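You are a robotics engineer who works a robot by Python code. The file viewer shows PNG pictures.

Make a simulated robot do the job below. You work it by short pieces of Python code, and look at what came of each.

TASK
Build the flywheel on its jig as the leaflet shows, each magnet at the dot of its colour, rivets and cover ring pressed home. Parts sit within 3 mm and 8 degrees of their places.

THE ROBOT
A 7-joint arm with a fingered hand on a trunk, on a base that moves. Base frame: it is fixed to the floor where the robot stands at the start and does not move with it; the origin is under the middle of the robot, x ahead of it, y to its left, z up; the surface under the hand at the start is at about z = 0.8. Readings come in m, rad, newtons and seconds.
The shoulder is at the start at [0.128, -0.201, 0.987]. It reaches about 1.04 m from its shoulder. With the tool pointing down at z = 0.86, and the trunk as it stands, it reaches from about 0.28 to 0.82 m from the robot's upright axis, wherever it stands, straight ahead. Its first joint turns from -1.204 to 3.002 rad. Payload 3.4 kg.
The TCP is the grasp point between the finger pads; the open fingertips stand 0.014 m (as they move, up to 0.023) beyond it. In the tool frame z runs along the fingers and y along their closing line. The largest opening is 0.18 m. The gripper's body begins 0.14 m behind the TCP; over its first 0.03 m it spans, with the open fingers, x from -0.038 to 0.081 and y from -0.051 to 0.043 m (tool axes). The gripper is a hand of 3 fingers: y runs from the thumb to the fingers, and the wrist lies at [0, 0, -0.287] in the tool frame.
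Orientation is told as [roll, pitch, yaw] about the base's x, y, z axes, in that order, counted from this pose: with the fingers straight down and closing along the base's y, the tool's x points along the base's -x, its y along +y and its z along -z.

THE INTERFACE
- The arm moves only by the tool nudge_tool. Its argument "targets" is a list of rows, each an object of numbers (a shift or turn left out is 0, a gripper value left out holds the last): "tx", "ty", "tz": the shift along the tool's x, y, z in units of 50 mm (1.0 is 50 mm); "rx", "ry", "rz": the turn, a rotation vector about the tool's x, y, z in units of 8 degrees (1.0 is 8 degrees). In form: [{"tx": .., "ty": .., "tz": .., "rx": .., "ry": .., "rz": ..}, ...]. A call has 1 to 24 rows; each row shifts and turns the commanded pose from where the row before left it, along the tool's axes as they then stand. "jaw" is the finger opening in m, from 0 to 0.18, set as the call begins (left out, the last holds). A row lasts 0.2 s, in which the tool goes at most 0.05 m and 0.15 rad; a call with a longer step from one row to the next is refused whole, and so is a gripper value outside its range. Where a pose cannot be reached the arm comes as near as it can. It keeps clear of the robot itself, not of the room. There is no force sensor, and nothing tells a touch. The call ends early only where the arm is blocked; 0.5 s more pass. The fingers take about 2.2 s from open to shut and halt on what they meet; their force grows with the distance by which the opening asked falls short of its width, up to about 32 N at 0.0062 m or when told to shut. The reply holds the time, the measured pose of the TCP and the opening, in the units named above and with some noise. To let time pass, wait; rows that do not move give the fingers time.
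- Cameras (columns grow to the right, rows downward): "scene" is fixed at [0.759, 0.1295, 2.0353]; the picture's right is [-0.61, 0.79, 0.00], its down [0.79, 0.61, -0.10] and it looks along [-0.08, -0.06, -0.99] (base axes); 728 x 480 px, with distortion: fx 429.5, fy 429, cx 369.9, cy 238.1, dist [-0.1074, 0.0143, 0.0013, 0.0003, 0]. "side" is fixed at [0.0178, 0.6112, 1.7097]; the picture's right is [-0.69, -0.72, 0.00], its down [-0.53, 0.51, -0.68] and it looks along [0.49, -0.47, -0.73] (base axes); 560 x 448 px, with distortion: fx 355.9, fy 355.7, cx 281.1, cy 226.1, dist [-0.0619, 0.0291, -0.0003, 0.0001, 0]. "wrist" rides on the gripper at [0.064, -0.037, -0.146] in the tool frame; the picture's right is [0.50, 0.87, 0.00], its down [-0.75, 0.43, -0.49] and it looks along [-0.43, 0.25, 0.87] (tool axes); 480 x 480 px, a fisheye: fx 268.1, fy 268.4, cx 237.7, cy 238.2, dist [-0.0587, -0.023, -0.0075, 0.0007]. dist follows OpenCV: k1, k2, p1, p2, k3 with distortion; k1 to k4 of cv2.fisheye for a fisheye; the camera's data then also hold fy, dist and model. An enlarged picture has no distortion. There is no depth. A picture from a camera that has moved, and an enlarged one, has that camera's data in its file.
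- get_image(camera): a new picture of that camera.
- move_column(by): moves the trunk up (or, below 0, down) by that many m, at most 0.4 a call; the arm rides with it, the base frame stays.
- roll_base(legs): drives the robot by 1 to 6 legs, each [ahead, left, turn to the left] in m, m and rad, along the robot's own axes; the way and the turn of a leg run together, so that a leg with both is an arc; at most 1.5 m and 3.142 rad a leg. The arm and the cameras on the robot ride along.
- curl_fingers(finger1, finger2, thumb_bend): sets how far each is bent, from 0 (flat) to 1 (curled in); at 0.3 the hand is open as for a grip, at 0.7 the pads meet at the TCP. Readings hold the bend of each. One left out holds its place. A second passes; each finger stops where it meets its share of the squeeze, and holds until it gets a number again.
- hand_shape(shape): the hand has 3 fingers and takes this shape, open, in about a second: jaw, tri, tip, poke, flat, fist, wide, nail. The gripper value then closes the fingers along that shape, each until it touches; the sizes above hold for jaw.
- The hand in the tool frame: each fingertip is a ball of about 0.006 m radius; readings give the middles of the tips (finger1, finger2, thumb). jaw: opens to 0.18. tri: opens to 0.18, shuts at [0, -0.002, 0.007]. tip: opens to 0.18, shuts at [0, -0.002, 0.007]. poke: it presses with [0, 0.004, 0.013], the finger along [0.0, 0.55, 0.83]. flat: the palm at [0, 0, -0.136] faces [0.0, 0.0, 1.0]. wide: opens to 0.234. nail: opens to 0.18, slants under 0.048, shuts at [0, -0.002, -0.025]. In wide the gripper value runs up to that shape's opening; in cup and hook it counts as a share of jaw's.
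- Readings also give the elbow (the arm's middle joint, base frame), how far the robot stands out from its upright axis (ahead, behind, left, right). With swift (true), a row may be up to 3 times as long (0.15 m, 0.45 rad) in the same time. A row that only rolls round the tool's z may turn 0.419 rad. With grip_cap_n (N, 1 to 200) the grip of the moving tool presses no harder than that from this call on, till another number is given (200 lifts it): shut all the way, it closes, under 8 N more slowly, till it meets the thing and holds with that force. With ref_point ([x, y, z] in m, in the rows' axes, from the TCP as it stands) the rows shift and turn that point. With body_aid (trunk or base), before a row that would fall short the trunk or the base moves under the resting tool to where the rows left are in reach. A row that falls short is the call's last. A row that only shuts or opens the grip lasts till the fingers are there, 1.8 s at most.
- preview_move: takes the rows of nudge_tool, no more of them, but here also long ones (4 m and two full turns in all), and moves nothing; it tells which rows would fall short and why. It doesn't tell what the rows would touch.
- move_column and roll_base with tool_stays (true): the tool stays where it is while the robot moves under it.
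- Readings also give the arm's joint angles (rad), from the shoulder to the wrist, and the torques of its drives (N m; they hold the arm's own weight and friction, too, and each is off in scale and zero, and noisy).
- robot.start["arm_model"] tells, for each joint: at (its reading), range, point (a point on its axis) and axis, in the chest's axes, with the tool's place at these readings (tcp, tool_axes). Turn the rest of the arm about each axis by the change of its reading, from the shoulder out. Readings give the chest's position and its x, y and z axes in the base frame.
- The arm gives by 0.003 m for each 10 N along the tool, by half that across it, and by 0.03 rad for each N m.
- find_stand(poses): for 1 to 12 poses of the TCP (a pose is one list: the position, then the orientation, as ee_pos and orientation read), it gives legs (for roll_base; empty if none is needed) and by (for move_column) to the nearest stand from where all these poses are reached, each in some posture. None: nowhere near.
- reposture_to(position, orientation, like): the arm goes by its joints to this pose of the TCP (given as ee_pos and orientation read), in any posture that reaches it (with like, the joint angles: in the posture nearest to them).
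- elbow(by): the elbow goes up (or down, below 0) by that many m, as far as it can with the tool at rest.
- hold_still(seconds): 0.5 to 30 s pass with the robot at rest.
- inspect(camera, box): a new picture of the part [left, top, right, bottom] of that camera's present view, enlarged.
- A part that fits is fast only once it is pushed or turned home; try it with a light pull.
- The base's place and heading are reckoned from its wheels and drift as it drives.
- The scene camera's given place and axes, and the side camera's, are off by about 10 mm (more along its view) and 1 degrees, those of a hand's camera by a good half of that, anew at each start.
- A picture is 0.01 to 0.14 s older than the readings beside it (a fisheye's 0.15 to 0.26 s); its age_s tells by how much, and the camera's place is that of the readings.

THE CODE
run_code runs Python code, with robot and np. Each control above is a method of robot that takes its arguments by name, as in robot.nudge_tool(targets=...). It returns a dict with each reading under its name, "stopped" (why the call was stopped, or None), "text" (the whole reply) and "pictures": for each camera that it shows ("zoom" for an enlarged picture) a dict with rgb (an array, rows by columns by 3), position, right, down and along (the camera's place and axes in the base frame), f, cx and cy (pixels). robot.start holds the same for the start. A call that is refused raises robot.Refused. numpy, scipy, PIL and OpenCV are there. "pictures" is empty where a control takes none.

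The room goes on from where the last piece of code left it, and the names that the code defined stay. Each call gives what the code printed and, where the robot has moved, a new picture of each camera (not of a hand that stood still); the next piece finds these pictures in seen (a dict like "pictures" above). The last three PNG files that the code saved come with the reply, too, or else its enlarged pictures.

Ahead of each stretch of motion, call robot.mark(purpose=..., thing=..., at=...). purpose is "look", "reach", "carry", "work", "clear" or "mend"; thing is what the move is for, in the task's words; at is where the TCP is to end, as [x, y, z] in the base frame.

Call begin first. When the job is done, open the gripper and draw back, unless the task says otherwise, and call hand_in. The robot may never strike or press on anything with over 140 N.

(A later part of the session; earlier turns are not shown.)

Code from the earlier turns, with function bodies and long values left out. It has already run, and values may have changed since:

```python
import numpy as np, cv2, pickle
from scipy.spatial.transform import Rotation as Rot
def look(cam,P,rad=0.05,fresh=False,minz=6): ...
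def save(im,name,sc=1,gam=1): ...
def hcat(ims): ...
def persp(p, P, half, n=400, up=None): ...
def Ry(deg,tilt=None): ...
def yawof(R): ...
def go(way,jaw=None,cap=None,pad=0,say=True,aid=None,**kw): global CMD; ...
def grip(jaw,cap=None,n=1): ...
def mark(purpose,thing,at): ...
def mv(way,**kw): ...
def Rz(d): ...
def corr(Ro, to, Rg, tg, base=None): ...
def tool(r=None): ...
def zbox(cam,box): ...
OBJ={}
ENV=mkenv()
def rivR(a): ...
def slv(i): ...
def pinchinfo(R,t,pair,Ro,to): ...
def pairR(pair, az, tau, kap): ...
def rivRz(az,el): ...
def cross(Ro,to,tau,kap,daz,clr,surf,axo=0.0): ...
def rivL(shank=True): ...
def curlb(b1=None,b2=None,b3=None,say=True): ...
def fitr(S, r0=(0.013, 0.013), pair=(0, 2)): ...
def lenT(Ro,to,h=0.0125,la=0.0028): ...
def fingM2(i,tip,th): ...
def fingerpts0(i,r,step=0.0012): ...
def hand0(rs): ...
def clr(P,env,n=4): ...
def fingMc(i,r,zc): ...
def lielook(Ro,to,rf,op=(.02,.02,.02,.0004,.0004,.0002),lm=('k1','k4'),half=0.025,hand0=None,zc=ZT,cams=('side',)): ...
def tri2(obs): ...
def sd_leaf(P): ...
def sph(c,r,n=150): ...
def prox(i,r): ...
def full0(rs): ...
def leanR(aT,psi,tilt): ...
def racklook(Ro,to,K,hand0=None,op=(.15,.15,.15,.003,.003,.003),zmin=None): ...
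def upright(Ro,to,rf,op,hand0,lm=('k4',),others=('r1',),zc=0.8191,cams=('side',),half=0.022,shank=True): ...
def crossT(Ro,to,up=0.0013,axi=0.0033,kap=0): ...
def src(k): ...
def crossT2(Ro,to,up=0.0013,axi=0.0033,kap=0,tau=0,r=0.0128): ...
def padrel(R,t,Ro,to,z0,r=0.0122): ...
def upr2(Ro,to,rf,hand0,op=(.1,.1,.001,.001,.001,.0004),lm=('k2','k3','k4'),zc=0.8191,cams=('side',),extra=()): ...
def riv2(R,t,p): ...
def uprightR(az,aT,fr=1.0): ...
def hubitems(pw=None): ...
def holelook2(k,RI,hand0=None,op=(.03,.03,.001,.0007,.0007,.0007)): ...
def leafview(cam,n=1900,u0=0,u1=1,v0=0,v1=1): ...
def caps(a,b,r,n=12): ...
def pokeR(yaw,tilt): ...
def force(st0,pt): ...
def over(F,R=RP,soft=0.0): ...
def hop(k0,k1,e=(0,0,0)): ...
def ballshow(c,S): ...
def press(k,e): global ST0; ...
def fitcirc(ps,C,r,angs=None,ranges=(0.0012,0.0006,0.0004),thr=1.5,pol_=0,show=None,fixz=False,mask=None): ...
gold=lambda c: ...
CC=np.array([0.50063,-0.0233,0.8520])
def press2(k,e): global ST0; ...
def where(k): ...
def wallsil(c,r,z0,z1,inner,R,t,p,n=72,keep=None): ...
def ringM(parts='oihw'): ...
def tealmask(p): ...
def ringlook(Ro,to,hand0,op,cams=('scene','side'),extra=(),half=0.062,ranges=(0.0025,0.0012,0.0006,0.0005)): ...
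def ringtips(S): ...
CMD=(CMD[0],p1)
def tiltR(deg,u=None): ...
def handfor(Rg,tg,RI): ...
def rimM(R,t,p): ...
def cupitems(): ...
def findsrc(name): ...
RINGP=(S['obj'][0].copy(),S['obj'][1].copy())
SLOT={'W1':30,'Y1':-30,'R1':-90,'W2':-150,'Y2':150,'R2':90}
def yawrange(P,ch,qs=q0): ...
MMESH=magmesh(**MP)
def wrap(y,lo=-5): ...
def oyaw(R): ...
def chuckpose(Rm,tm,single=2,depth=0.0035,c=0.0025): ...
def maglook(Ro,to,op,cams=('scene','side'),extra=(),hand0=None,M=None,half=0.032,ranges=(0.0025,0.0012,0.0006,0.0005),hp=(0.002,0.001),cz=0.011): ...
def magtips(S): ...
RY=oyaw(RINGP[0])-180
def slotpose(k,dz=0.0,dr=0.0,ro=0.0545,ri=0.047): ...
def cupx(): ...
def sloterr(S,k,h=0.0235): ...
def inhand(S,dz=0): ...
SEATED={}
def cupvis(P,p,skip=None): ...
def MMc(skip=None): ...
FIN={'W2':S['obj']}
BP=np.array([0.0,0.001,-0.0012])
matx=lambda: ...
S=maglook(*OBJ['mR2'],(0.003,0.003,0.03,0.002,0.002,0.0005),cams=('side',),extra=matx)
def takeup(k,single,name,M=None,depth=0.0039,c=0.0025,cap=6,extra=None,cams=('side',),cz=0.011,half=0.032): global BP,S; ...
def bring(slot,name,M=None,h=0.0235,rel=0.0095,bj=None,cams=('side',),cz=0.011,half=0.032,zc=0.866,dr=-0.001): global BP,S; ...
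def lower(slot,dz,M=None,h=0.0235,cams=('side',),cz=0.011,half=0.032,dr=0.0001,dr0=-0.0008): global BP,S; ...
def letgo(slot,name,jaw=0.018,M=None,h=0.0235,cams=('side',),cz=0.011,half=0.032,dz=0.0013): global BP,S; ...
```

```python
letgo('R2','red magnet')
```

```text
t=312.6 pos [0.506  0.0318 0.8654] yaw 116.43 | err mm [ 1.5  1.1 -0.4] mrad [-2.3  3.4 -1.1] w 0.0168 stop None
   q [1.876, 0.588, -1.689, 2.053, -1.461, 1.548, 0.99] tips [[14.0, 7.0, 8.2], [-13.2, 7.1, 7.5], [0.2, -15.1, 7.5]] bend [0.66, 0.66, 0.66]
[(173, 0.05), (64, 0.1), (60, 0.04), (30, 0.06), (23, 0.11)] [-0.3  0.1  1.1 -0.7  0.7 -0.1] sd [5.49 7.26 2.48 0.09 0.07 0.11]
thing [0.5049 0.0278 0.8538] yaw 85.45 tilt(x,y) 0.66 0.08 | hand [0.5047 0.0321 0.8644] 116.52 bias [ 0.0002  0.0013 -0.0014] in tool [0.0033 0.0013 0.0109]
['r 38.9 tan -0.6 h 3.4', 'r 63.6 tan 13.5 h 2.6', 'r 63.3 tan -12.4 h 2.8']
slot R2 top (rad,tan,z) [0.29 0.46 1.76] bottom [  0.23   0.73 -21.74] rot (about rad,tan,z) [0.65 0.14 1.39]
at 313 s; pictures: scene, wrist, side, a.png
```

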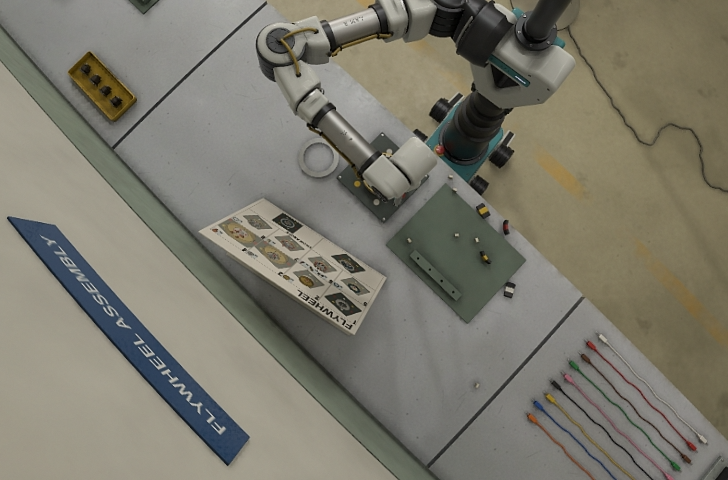

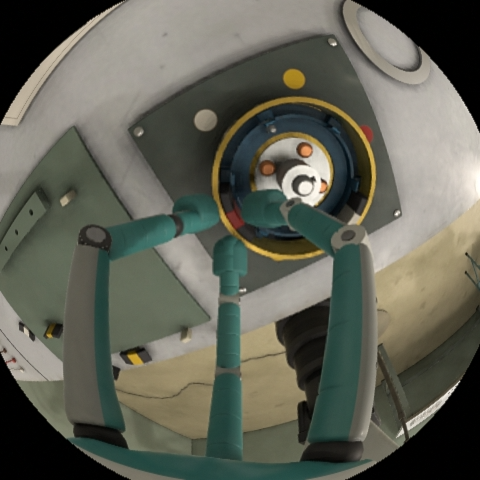

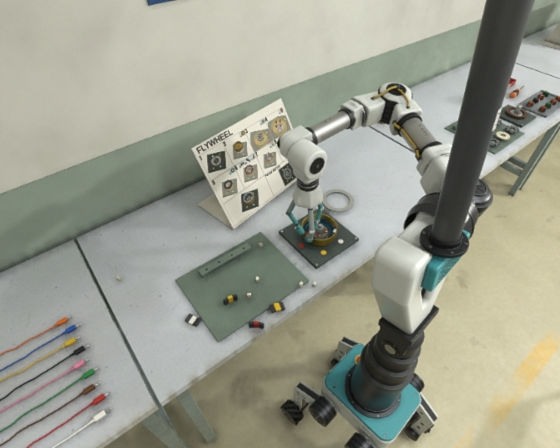

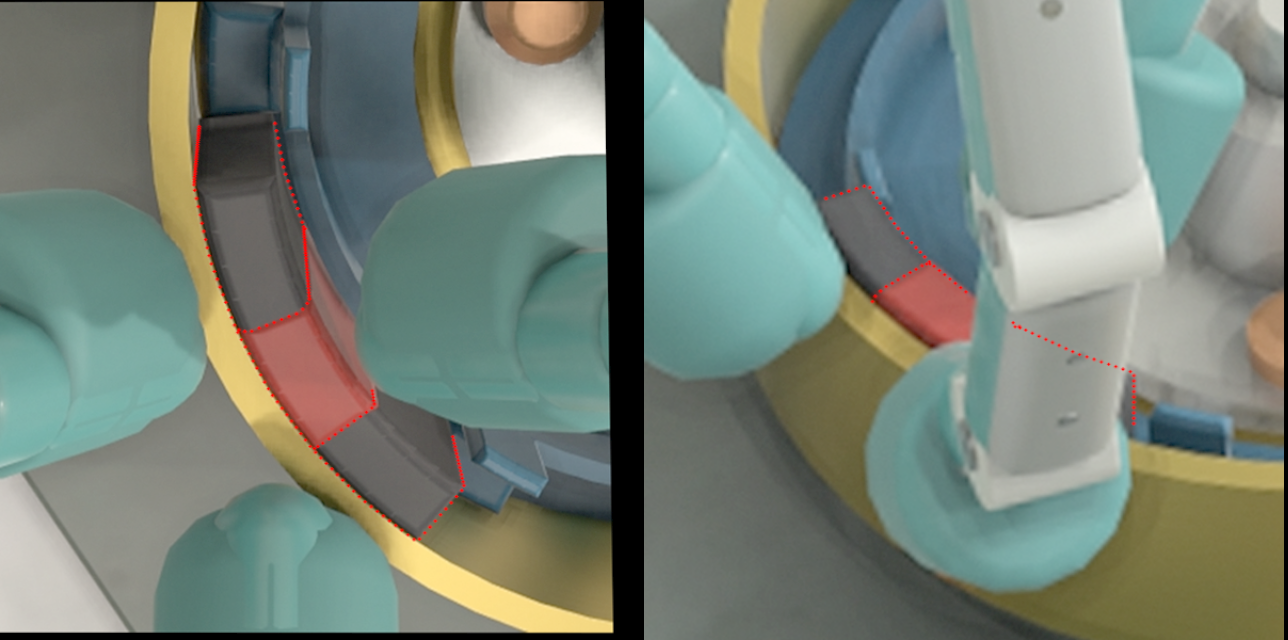

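```python
def goover(k,single,name,jaw=0.030,up=0.024,c=0.0025,bm=(0.0005,0.0013,-0.0018),M=None,cz=0.011,half=0.032,cams=('side',),extra=None,yaw=None):
    global BP,S
    Rg,tg,y=chuckpose(*OBJ[k],single=single,c=c); y0=wrap(yawof(CMD[0])); 
    print('goal',tg,'yaw',y0,'->',y,clr(full0([jaw/2+0.006]*3)@Rg.T+tg,ENV))
    t0=CMD[1].copy(); BP=np.array(bm); tc=tg-BP; u=(tc-t0)*[1,1,0]; L=np.linalg.norm(u); u/=L
    mark('reach',name,tg); Y=lambda f:Ry(y0+(y-y0)*f)
    go([(t0+[0,0,0.024],CMD[0],0.6),(t0+0.25*L*u+[0,0,0.034],Y(0.25)),(t0+0.55*L*u+[0,0,0.032],Y(0.58)),(tc-0.12*L*u+[0,0,up+0.022],Y(0.93)),(tc+[0,0,up],Rg,0.6)],jaw=jaw,pad=3,rnd=0.02)
    S=maglook(*OBJ[k],(0.003,0.003,0.03,0.002,0.002,0.0005),cams=cams,extra=matx if extra is None else extra,M=M,cz=cz,half=half)
    magtips(S)
SEATED['R2']=23.2; ENV.pop('mR2',None); FIN['R2']=S['obj']
goover('mY2',2,'yellow magnet')
```

```text
goal [0.509  0.3443 0.8326] yaw 116.49070148125548 -> 252.85443927558947 [(5.5, 'mY2'), (13.7, 'mat'), (19.4, 'table'), (30.2, 's4')]
t=317.3 pos [0.51   0.3438 0.8579] yaw -107.37 | err mm [ 1.5  0.8 -0.5] mrad [-2.3  2.8 -4. ] w 0.029 stop None
   q [1.772, -0.194, -1.593, 1.353, -1.506, 1.553, -1.29] tips [[19.0, 10.4, 8.4], [-17.7, 11.0, 6.8], [0.3, -20.7, 8.0]] bend [0.63, 0.63, 0.64]
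[(238, 0.13), (160, 0.08), (30, 0.01), (20, 0.12), (0, None), (23, 0.1)] [ 1.4 -0.9 -1.3 -0.4  2.4 -0.5] sd [2.76 2.49 3.   0.21 0.15 0.36]
thing [0.507  0.3448 0.829 ] yaw -16.97 tilt(x,y) 0.13 -0.00 | hand [0.5101 0.3454 0.8575] -107.50 bias [ 0.0016  0.0024 -0.0009] in tool [-0.0015 -0.0028  0.0285]
['r 67.2 tan 20.4 h 20.1', 'r 66.4 tan -16.3 h 21.7', 'r 32.9 tan 1.9 h 20.5']
at 317 s; pictures: scene, wrist, side, a.png
```

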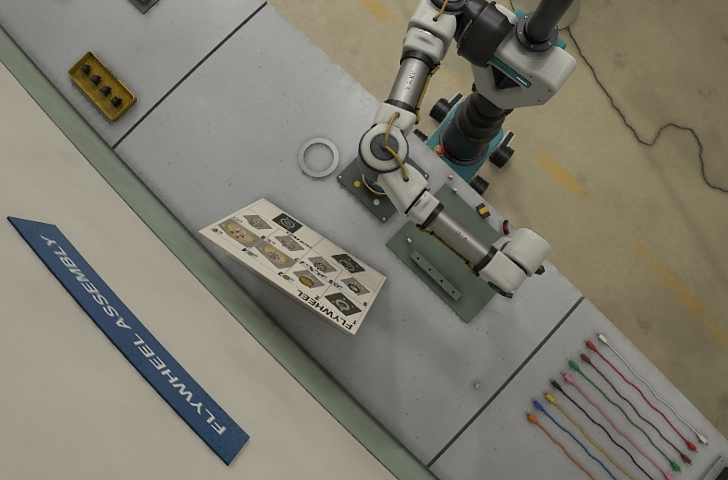

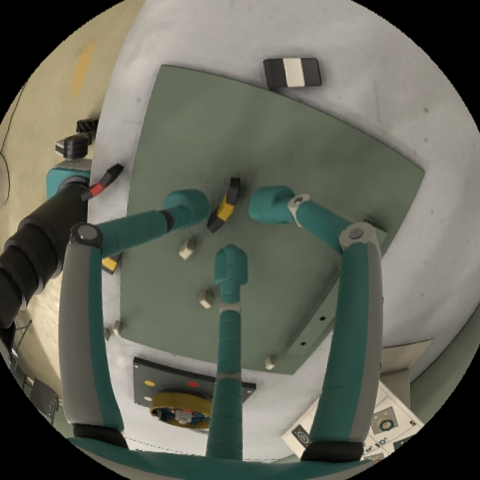

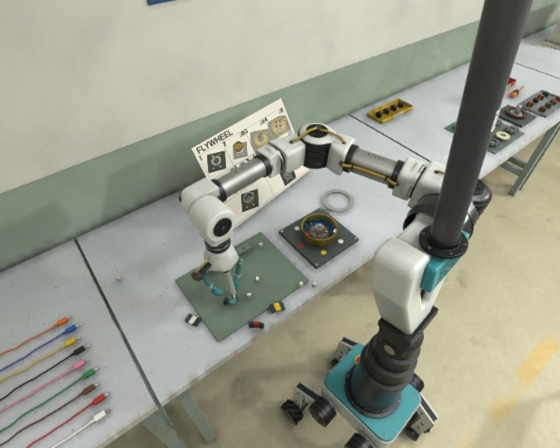

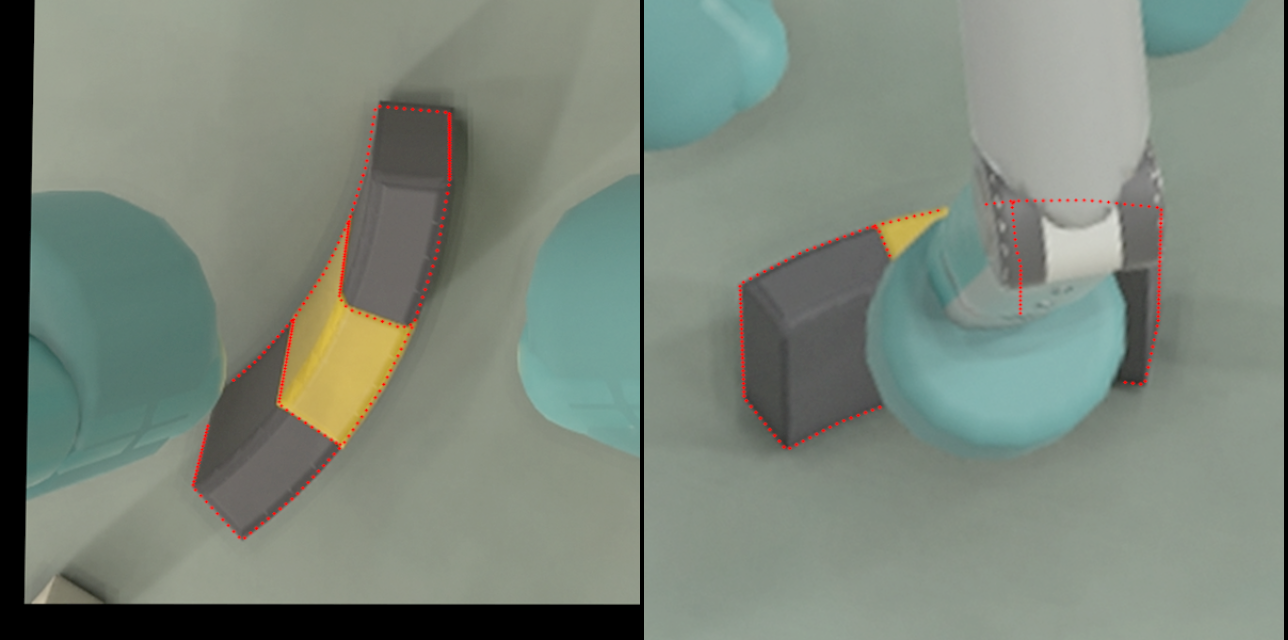

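```python
OBJ['mY2']=(OBJ['mY2'][0],OBJ['mY2'][1]*[1,1,0]+[0,0,0.8297])
S=maglook(*OBJ['mY2'],(0.003,0.003,0.03,0.002,0.002,0.0003),cams=('side',),extra=matx,hp=(0.002,0.003))
magtips(S)
pW=look('wrist',[0.533,0.458,0.806],0.03); pW['adj']=S['adj']; pW2a=pW
pR=look('wrist',OBJ['mR1'][1]-[0,0,0.01],0.035); pR['adj']=S['adj']
save(hcat([persp(pW,np.array([0.533,0.458,0.806]),0.03,700)['rgb'],persp(pR,OBJ['mR1'][1]-[0,0,0.01],0.035,700)['rgb']]),'b.png',gam=0.6)
```

```text
[(236, 0.11), (157, 0.11), (30, 0.04), (14, 0.24), (0, None), (14, 0.19)] [ 8.5 -8.4 -1.3 -0.8  3.3  2.4] sd [2.77 2.49 2.85 0.18 0.12 0.27]
thing [0.5069 0.3449 0.8294] yaw -17.36 tilt(x,y) 0.09 0.01 | hand [0.5097 0.3463 0.8604] -107.49 bias [0.0012 0.0033 0.002 ] in tool [-0.0025 -0.0023  0.031 ]
['r 66.9 tan 21.2 h 22.8', 'r 65.8 tan -15.5 h 24.2', 'r 32.4 tan 2.6 h 22.9']
at 317 s; pictures: a.png, b.png
```

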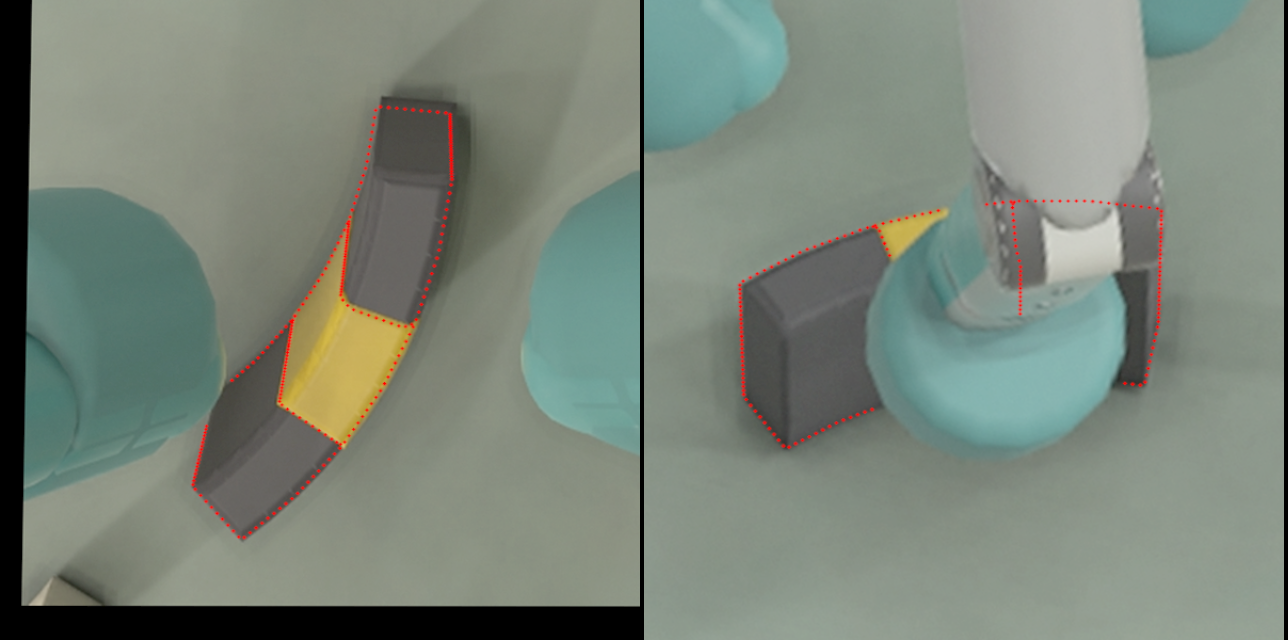

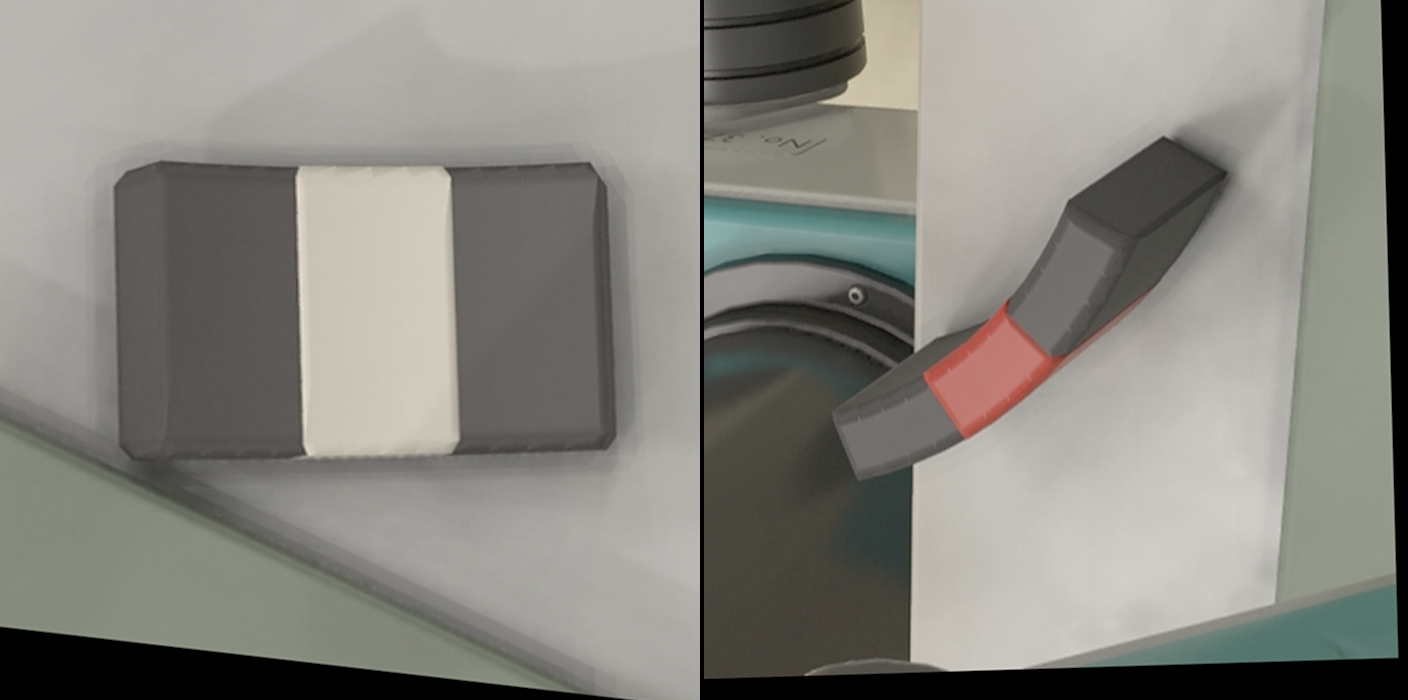

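```python
S=maglook(*OBJ['mY2'],(0.003,0.003,0.03,0.002,0.002,0.0003),cams=('side',),extra=(),hp=(0.002,0.002))
magtips(S); pW2a['adj']=S['adj']; pR['adj']=S['adj']; pR1a=pR
```

```text
[(238, 0.08), (154, 0.09)] [-0.2 -0.1 -0.2 -0.7  1.3 -2.3] sd [2.7  2.52 3.38 0.19 0.13 0.29]
thing [0.5067 0.345  0.8297] yaw -16.63 tilt(x,y) 0.05 -0.02 | hand [0.5098 0.3443 0.8557] -107.43 bias [ 0.0013  0.0013 -0.0028] in tool [-0.0002 -0.0032  0.0259]
['r 67.4 tan 19.1 h 17.5', 'r 67.0 tan -17.6 h 19.2', 'r 33.3 tan 0.8 h 18.0']
at 317 s; pictures: a.png
```

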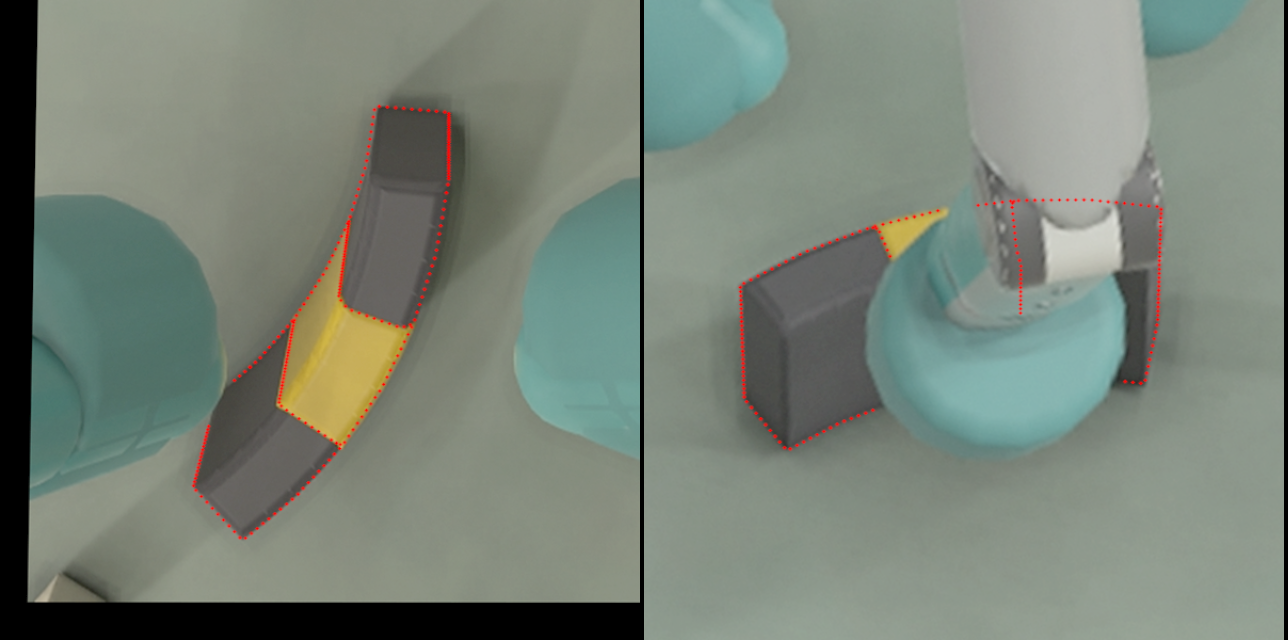

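```python
takeup('mY2',2,'yellow magnet',extra=(),depth=0.0038)
```

```text
arrival error [-1.5 -0.2 -0.1]
t=319.8 pos [0.5073 0.3437 0.8349] yaw -106.86 | err mm [-0.2  0.7 -0.8] mrad [-3.5  2.1 -4. ] w 0.0064 stop None
   q [1.74, -0.195, -1.62, 1.358, -1.531, 1.527, -1.295] tips [[6.9, 6.0, 6.9], [-7.2, 6.4, 5.1], [0.7, -8.9, 8.3]] bend [0.69, 0.69, 0.69]
[(99, 0.04), (133, 0.09)] [-0.   0.1  0.1  0.9  1.8 -1.7] sd [5.65 6.02 3.61 0.33 0.2  0.54]
thing [0.5063 0.3435 0.8298] yaw -20.43 tilt(x,y) -1.16 0.90 | hand [0.5085 0.3446 0.8328] -106.91 bias [ 0.001   0.0015 -0.0029] in tool [-0.0017 -0.0018  0.003 ]
['r 58.6 tan 9.0 h -4.1', 'r 59.4 tan -5.0 h -2.3', 'r 43.4 tan 1.9 h -5.1']
at 320 s; pictures: scene, wrist, side, a.png
```

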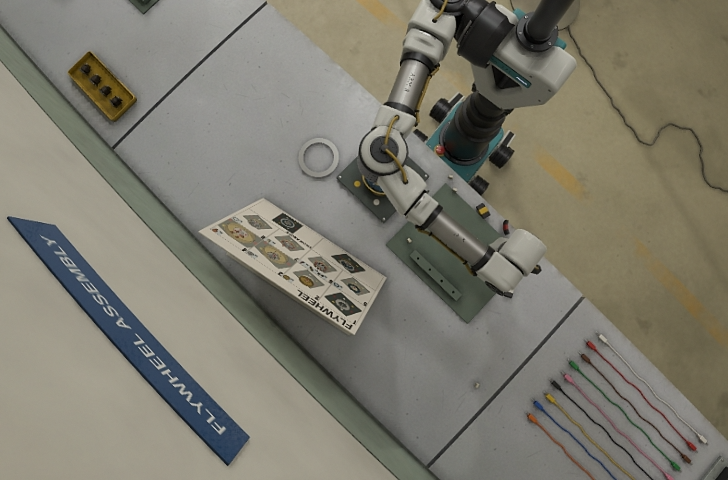

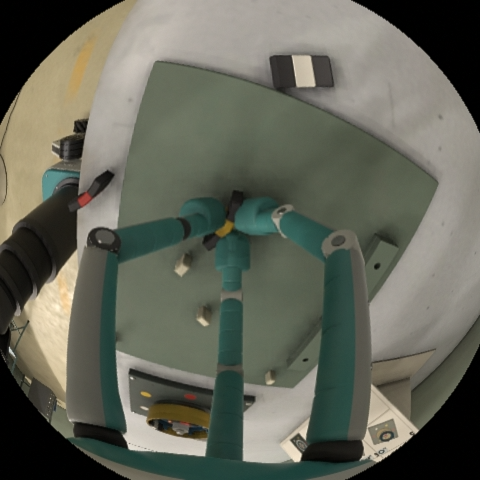

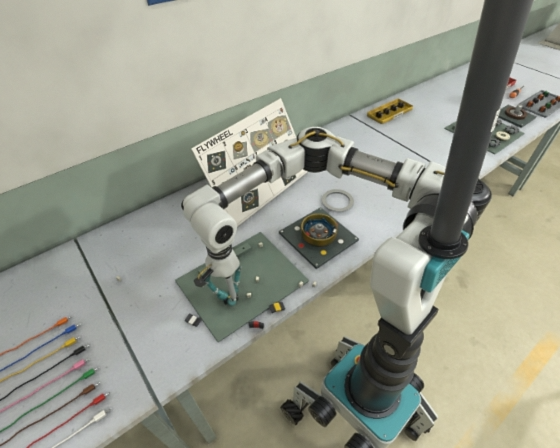

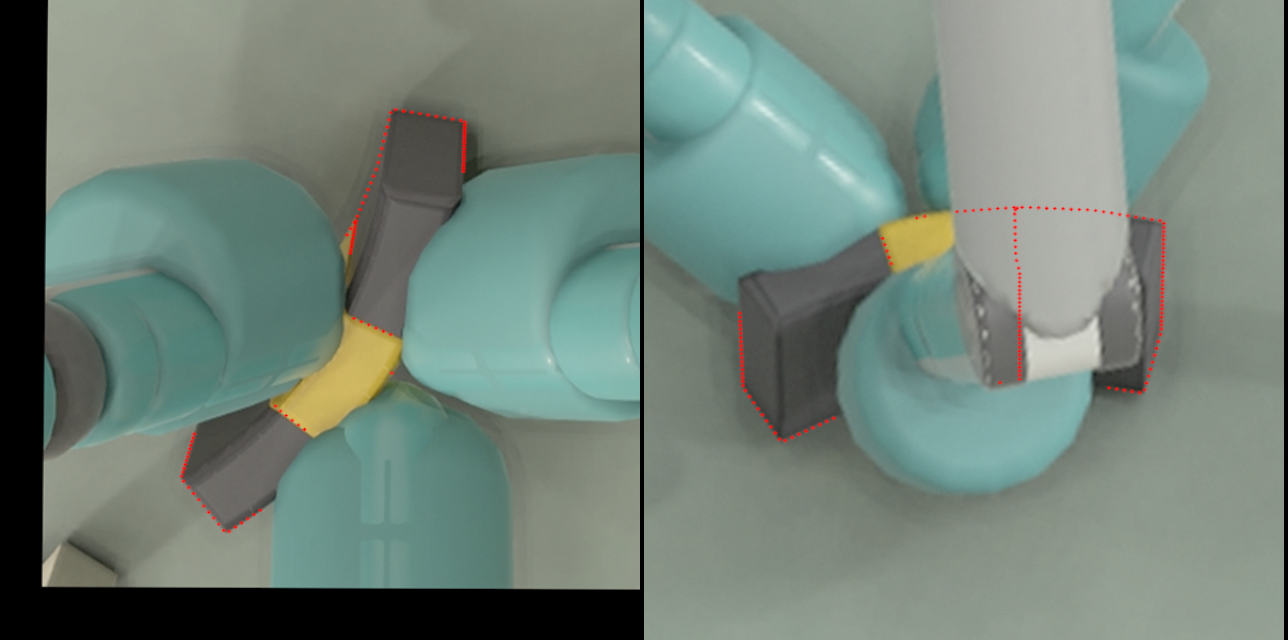

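```python
pW2b=look('wrist',[0.533,0.458,0.806],0.03); pW2b['adj']=S['adj']
bring('Y1','yellow magnet')
```

```text
t=323.1 pos [ 0.5444 -0.0517  0.8838] yaw -122.21 | err mm [1.2 1.4 0.1] mrad [-3.5  0.3  3.7] w 0.0074 stop None
   q [1.773, 0.871, -1.536, 2.019, -1.477, 1.625, -1.422] tips [[7.0, 4.3, 6.8], [-8.2, 4.8, 6.0], [0.3, -9.8, 6.5]] bend [0.69, 0.69, 0.68]
[(97, 0.04), (112, 0.15), (49, 0.05), (17, 0.25), (25, 0.07), (30, 0.07)] [ 3.7  3.3  0.1 -0.7  0.2 -0.8] sd [5.92 5.61 3.02 0.11 0.13 0.17]
thing [ 0.5404 -0.053   0.8797] yaw -35.82 tilt(x,y) -1.41 -0.08 | hand [ 0.5438 -0.053   0.8826] -122.28 bias [ 0.0006  0.0001 -0.0011] in tool [-0.0019 -0.0028  0.003 ]
['r 57.8 tan 9.2 h -4.3', 'r 58.8 tan -5.9 h -3.3', 'r 43.5 tan 1.7 h -3.2']
slot Y1 top (rad,tan,z) [-1.1  -0.46 27.72] bottom [-0.65 -0.1   4.23] rot (about rad,tan,z) [ 0.89 -1.1   0.13]
at 323 s; pictures: scene, wrist, side, a.png
```

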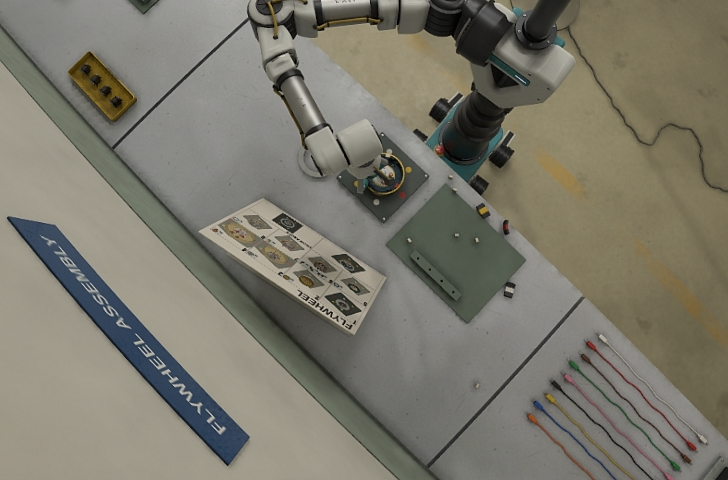

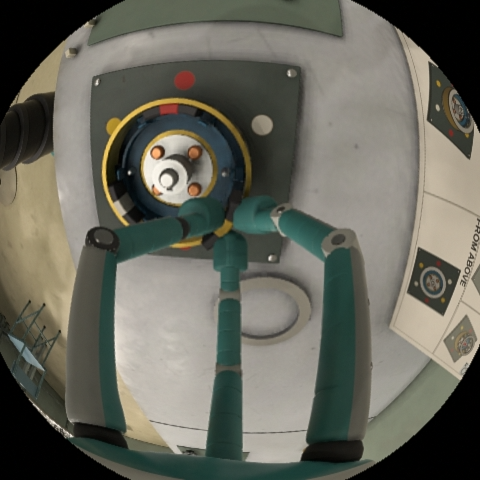

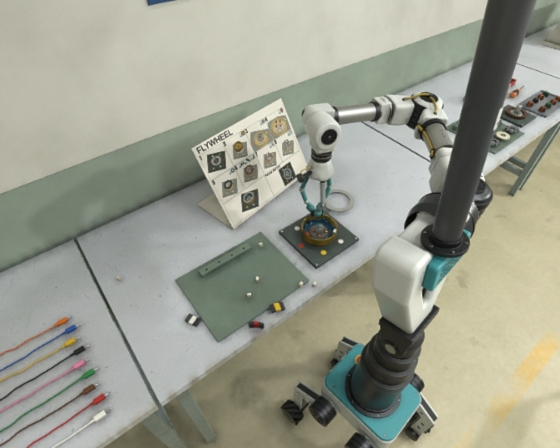

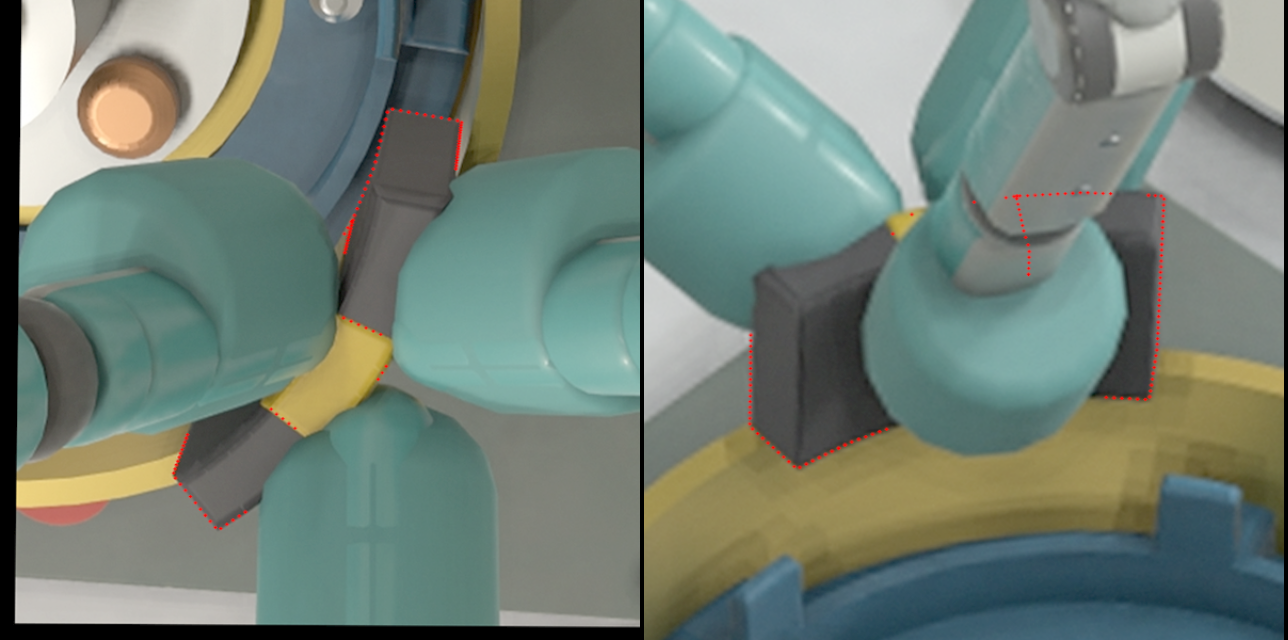

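```python
a=zbox('wrist',[395,230,475,330]); b=zbox('wrist',[415,50,480,170])
LEAFZ=(a,b)
lower('Y1',0.0093)
save(hcat([cv2.resize(np.rot90(a['rgb'],1),(900,720)),cv2.resize(np.rot90(b['rgb'],1),(1000,720))]),'b.png',gam=0.7)
```

```text
[(95, 0.06), (102, 0.09), (48, 0.09), (30, 0.11), (22, 0.04), (30, 0.1)] [ 0.8 -0.4 -0.2 -0.6 -0.3 -1.3] sd [6.45 5.82 3.09 0.09 0.12 0.17]
thing [ 0.5412 -0.0534  0.862 ] yaw -36.79 tilt(x,y) -0.37 -0.80 | hand [ 0.5448 -0.0531  0.8646] -122.32 bias [ 0.0002  0.0003 -0.0006] in tool [-0.0021 -0.0028  0.0027]
['r 58.2 tan 9.7 h -4.9', 'r 57.5 tan -5.6 h -3.4', 'r 43.5 tan 1.7 h -3.5']
slot Y1 top (rad,tan,z) [-0.26 -0.3  10.01] bottom [ -0.33   0.06 -13.49] rot (about rad,tan,z) [ 0.86  0.18 -0.84]
at 324 s; pictures: scene, wrist, side, a.png, b.png
```

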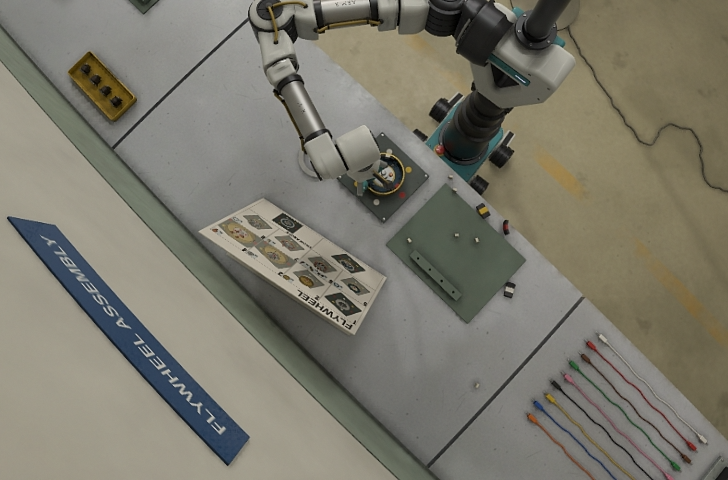

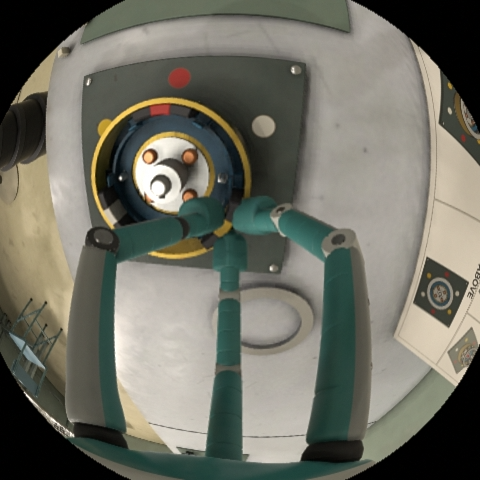

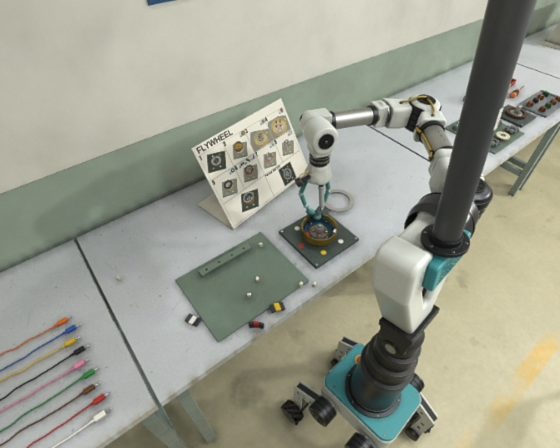

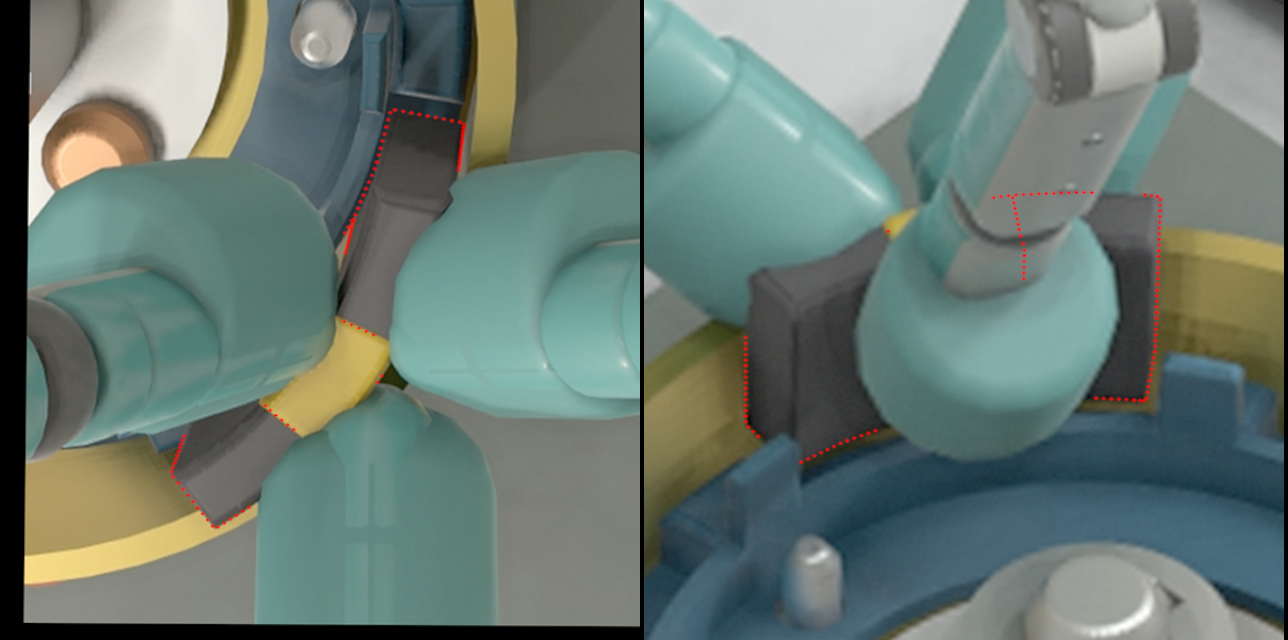

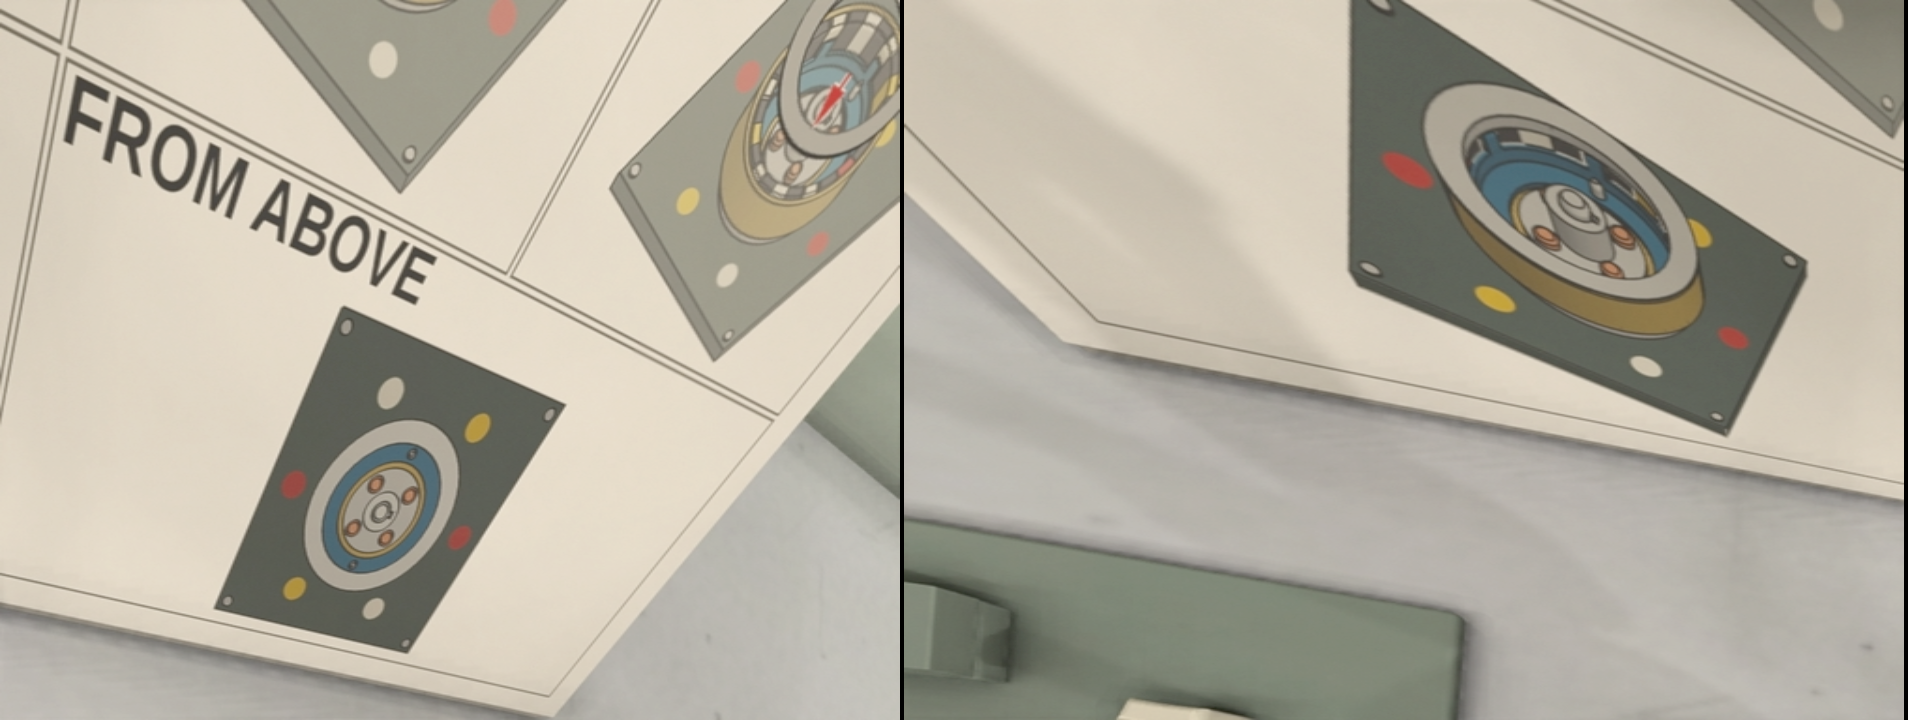

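```python
letgo('Y1','yellow magnet',dz=0.0016)
```

```text
t=326.1 pos [ 0.5446 -0.0528  0.8662] yaw -122.23 | err mm [0.1 0.6 1. ] mrad [-4.3 -1.7  5.9] w 0.0171 stop None
   q [1.74, 0.864, -1.552, 2.0, -1.494, 1.611, -1.436] tips [[10.6, 6.2, 5.7], [-11.5, 5.9, 5.3], [0.3, -14.8, 8.5]] bend [0.68, 0.67, 0.66]
[(160, 0.13), (86, 0.18), (51, 0.09), (30, 0.11), (21, 0.05), (30, 0.09)] [ 0.9 -0.9 -0.3 -0.4 -0.2 -1.6] sd [9.36 5.86 2.95 0.08 0.14 0.18]
thing [ 0.542  -0.0532  0.8549] yaw -33.17 tilt(x,y) -0.58 -3.83 | hand [ 0.5447 -0.0534  0.864 ] -122.33 bias [ 0.0002  0.0001 -0.0011] in tool [-0.0012 -0.002   0.0092]
['r 60.1 tan 12.1 h 2.5', 'r 59.7 tan -9.9 h 4.5', 'r 38.0 tan 1.4 h 0.8']
slot Y1 top (rad,tan,z) [0.26 0.38 2.92] bottom [ -0.47   1.79 -20.52] rot (about rad,tan,z) [3.49 1.7  2.77]
at 326 s; pictures: scene, wrist, side, a.png
```

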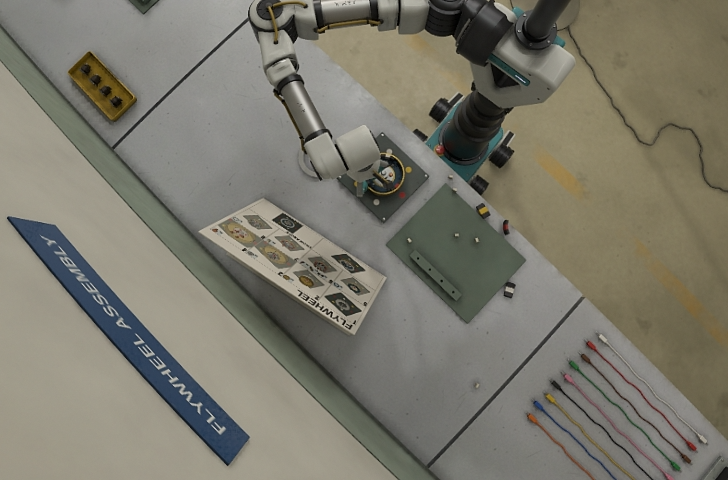

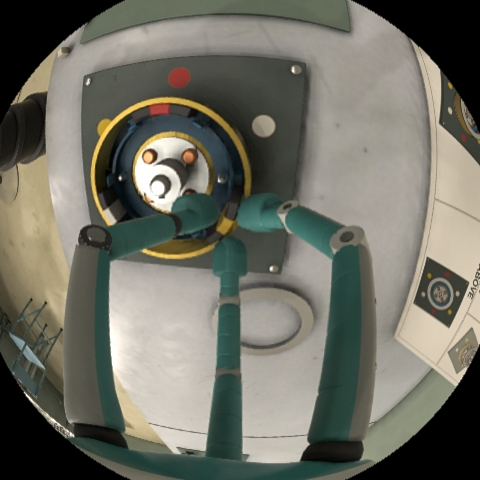

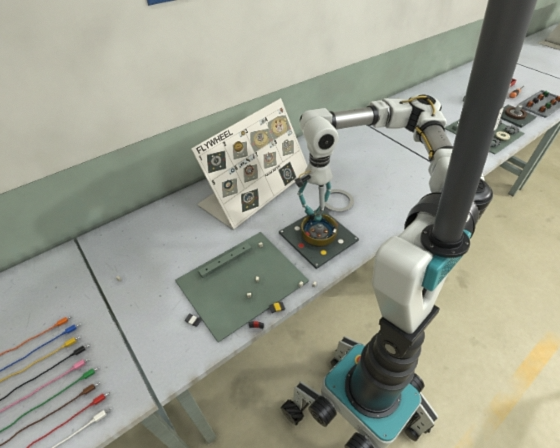

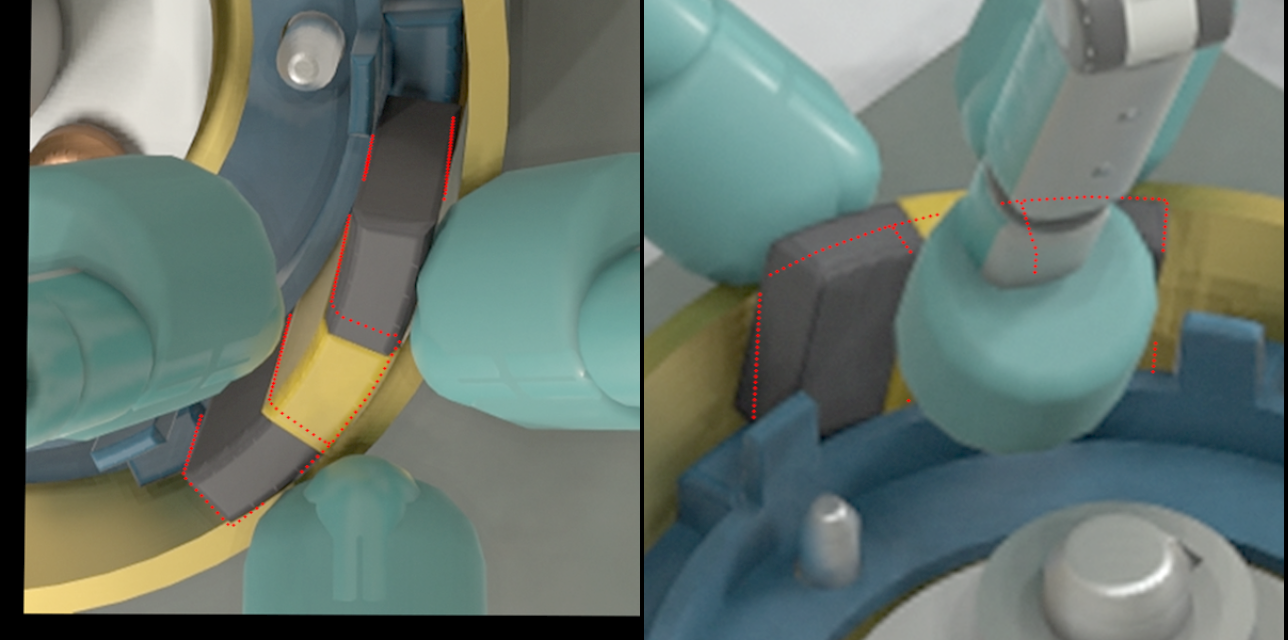

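```python
Rs,ts=slotpose('Y1',dz=0.005)
Ri=Rs@Rot.from_euler('x',10,degrees=True).as_matrix()
S=maglook(Ri,ts+Rs[:,1]*-0.001,(0.1,0.1,0.05,0.003,0.003,0.003),cams=('side',),extra=cupx,hand0=CMD[1]+BP,M=MMc('Y1'),ranges=(0.003,0.002,0.001,0.0006,0.0005))
magtips(S); sloterr(S,'Y1')
def corners(S,slot,V=None):
    Ro,to=S['obj']; P=(MMESH['V'] if V is None else V)@Ro.T+to; c=RINGP[1]; a=(np.degrees(np.arctan2(P[:,1]-c[1],P[:,0]-c[0]))-RY-(SLOT[slot] if isinstance(slot,str) else slot)+180)%360-180
    m=len(P)//4; n=m//2
    for l in range(4): print(l,['r%.1f a%.1f z%.1f'%(np.hypot(P[l*m+i,0]-c[0],P[l*m+i,1]-c[1])*1000,a[l*m+i],(P[l*m+i,2]-c[2])*1000) for i in (0,n-1,n,m-1)])
corners(S,'Y1')
```

```text
[(192, 0.11), (95, 0.13), (51, 0.07), (24, 0.07), (30, 0.08)] [ 0.9 -0.4  0.2 -0.3 -0.2 -1.6] sd [7.75 5.74 3.27 0.1  0.13 0.19]
thing [ 0.5417 -0.0536  0.8572] yaw -33.06 tilt(x,y) -3.90 -11.20 | hand [ 0.5448 -0.0533  0.864 ] -122.30 bias [ 0.0003  0.0001 -0.0012] in tool [-0.0018 -0.0021  0.0069]
['r 60.3 tan 12.5 h -1.4', 'r 59.5 tan -9.0 h 3.7', 'r 38.1 tan 1.6 h -2.0']
slot Y1 top (rad,tan,z) [ 0.29 -0.17  5.2 ] bottom [ -1.11   4.49 -17.79] rot (about rad,tan,z) [11.53  3.16  2.88]
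0 ['r54.9 a-21.1 z26.0', 'r53.1 a21.3 z34.0', 'r47.8 a20.8 z33.8', 'r49.6 a-21.2 z26.6']
1 ['r55.9 a-22.0 z24.6', 'r54.1 a22.8 z33.2', 'r46.6 a22.3 z32.9', 'r48.4 a-22.3 z25.5']
2 ['r53.2 a-18.2 z3.5', 'r54.8 a27.4 z12.1', 'r47.3 a27.7 z11.9', 'r45.7 a-18.0 z4.5']
3 ['r52.2 a-17.1 z2.9', 'r53.9 a26.7 z11.1', 'r48.2 a26.8 z10.9', 'r46.6 a-16.8 z3.6']
at 326 s; pictures: a.png
```

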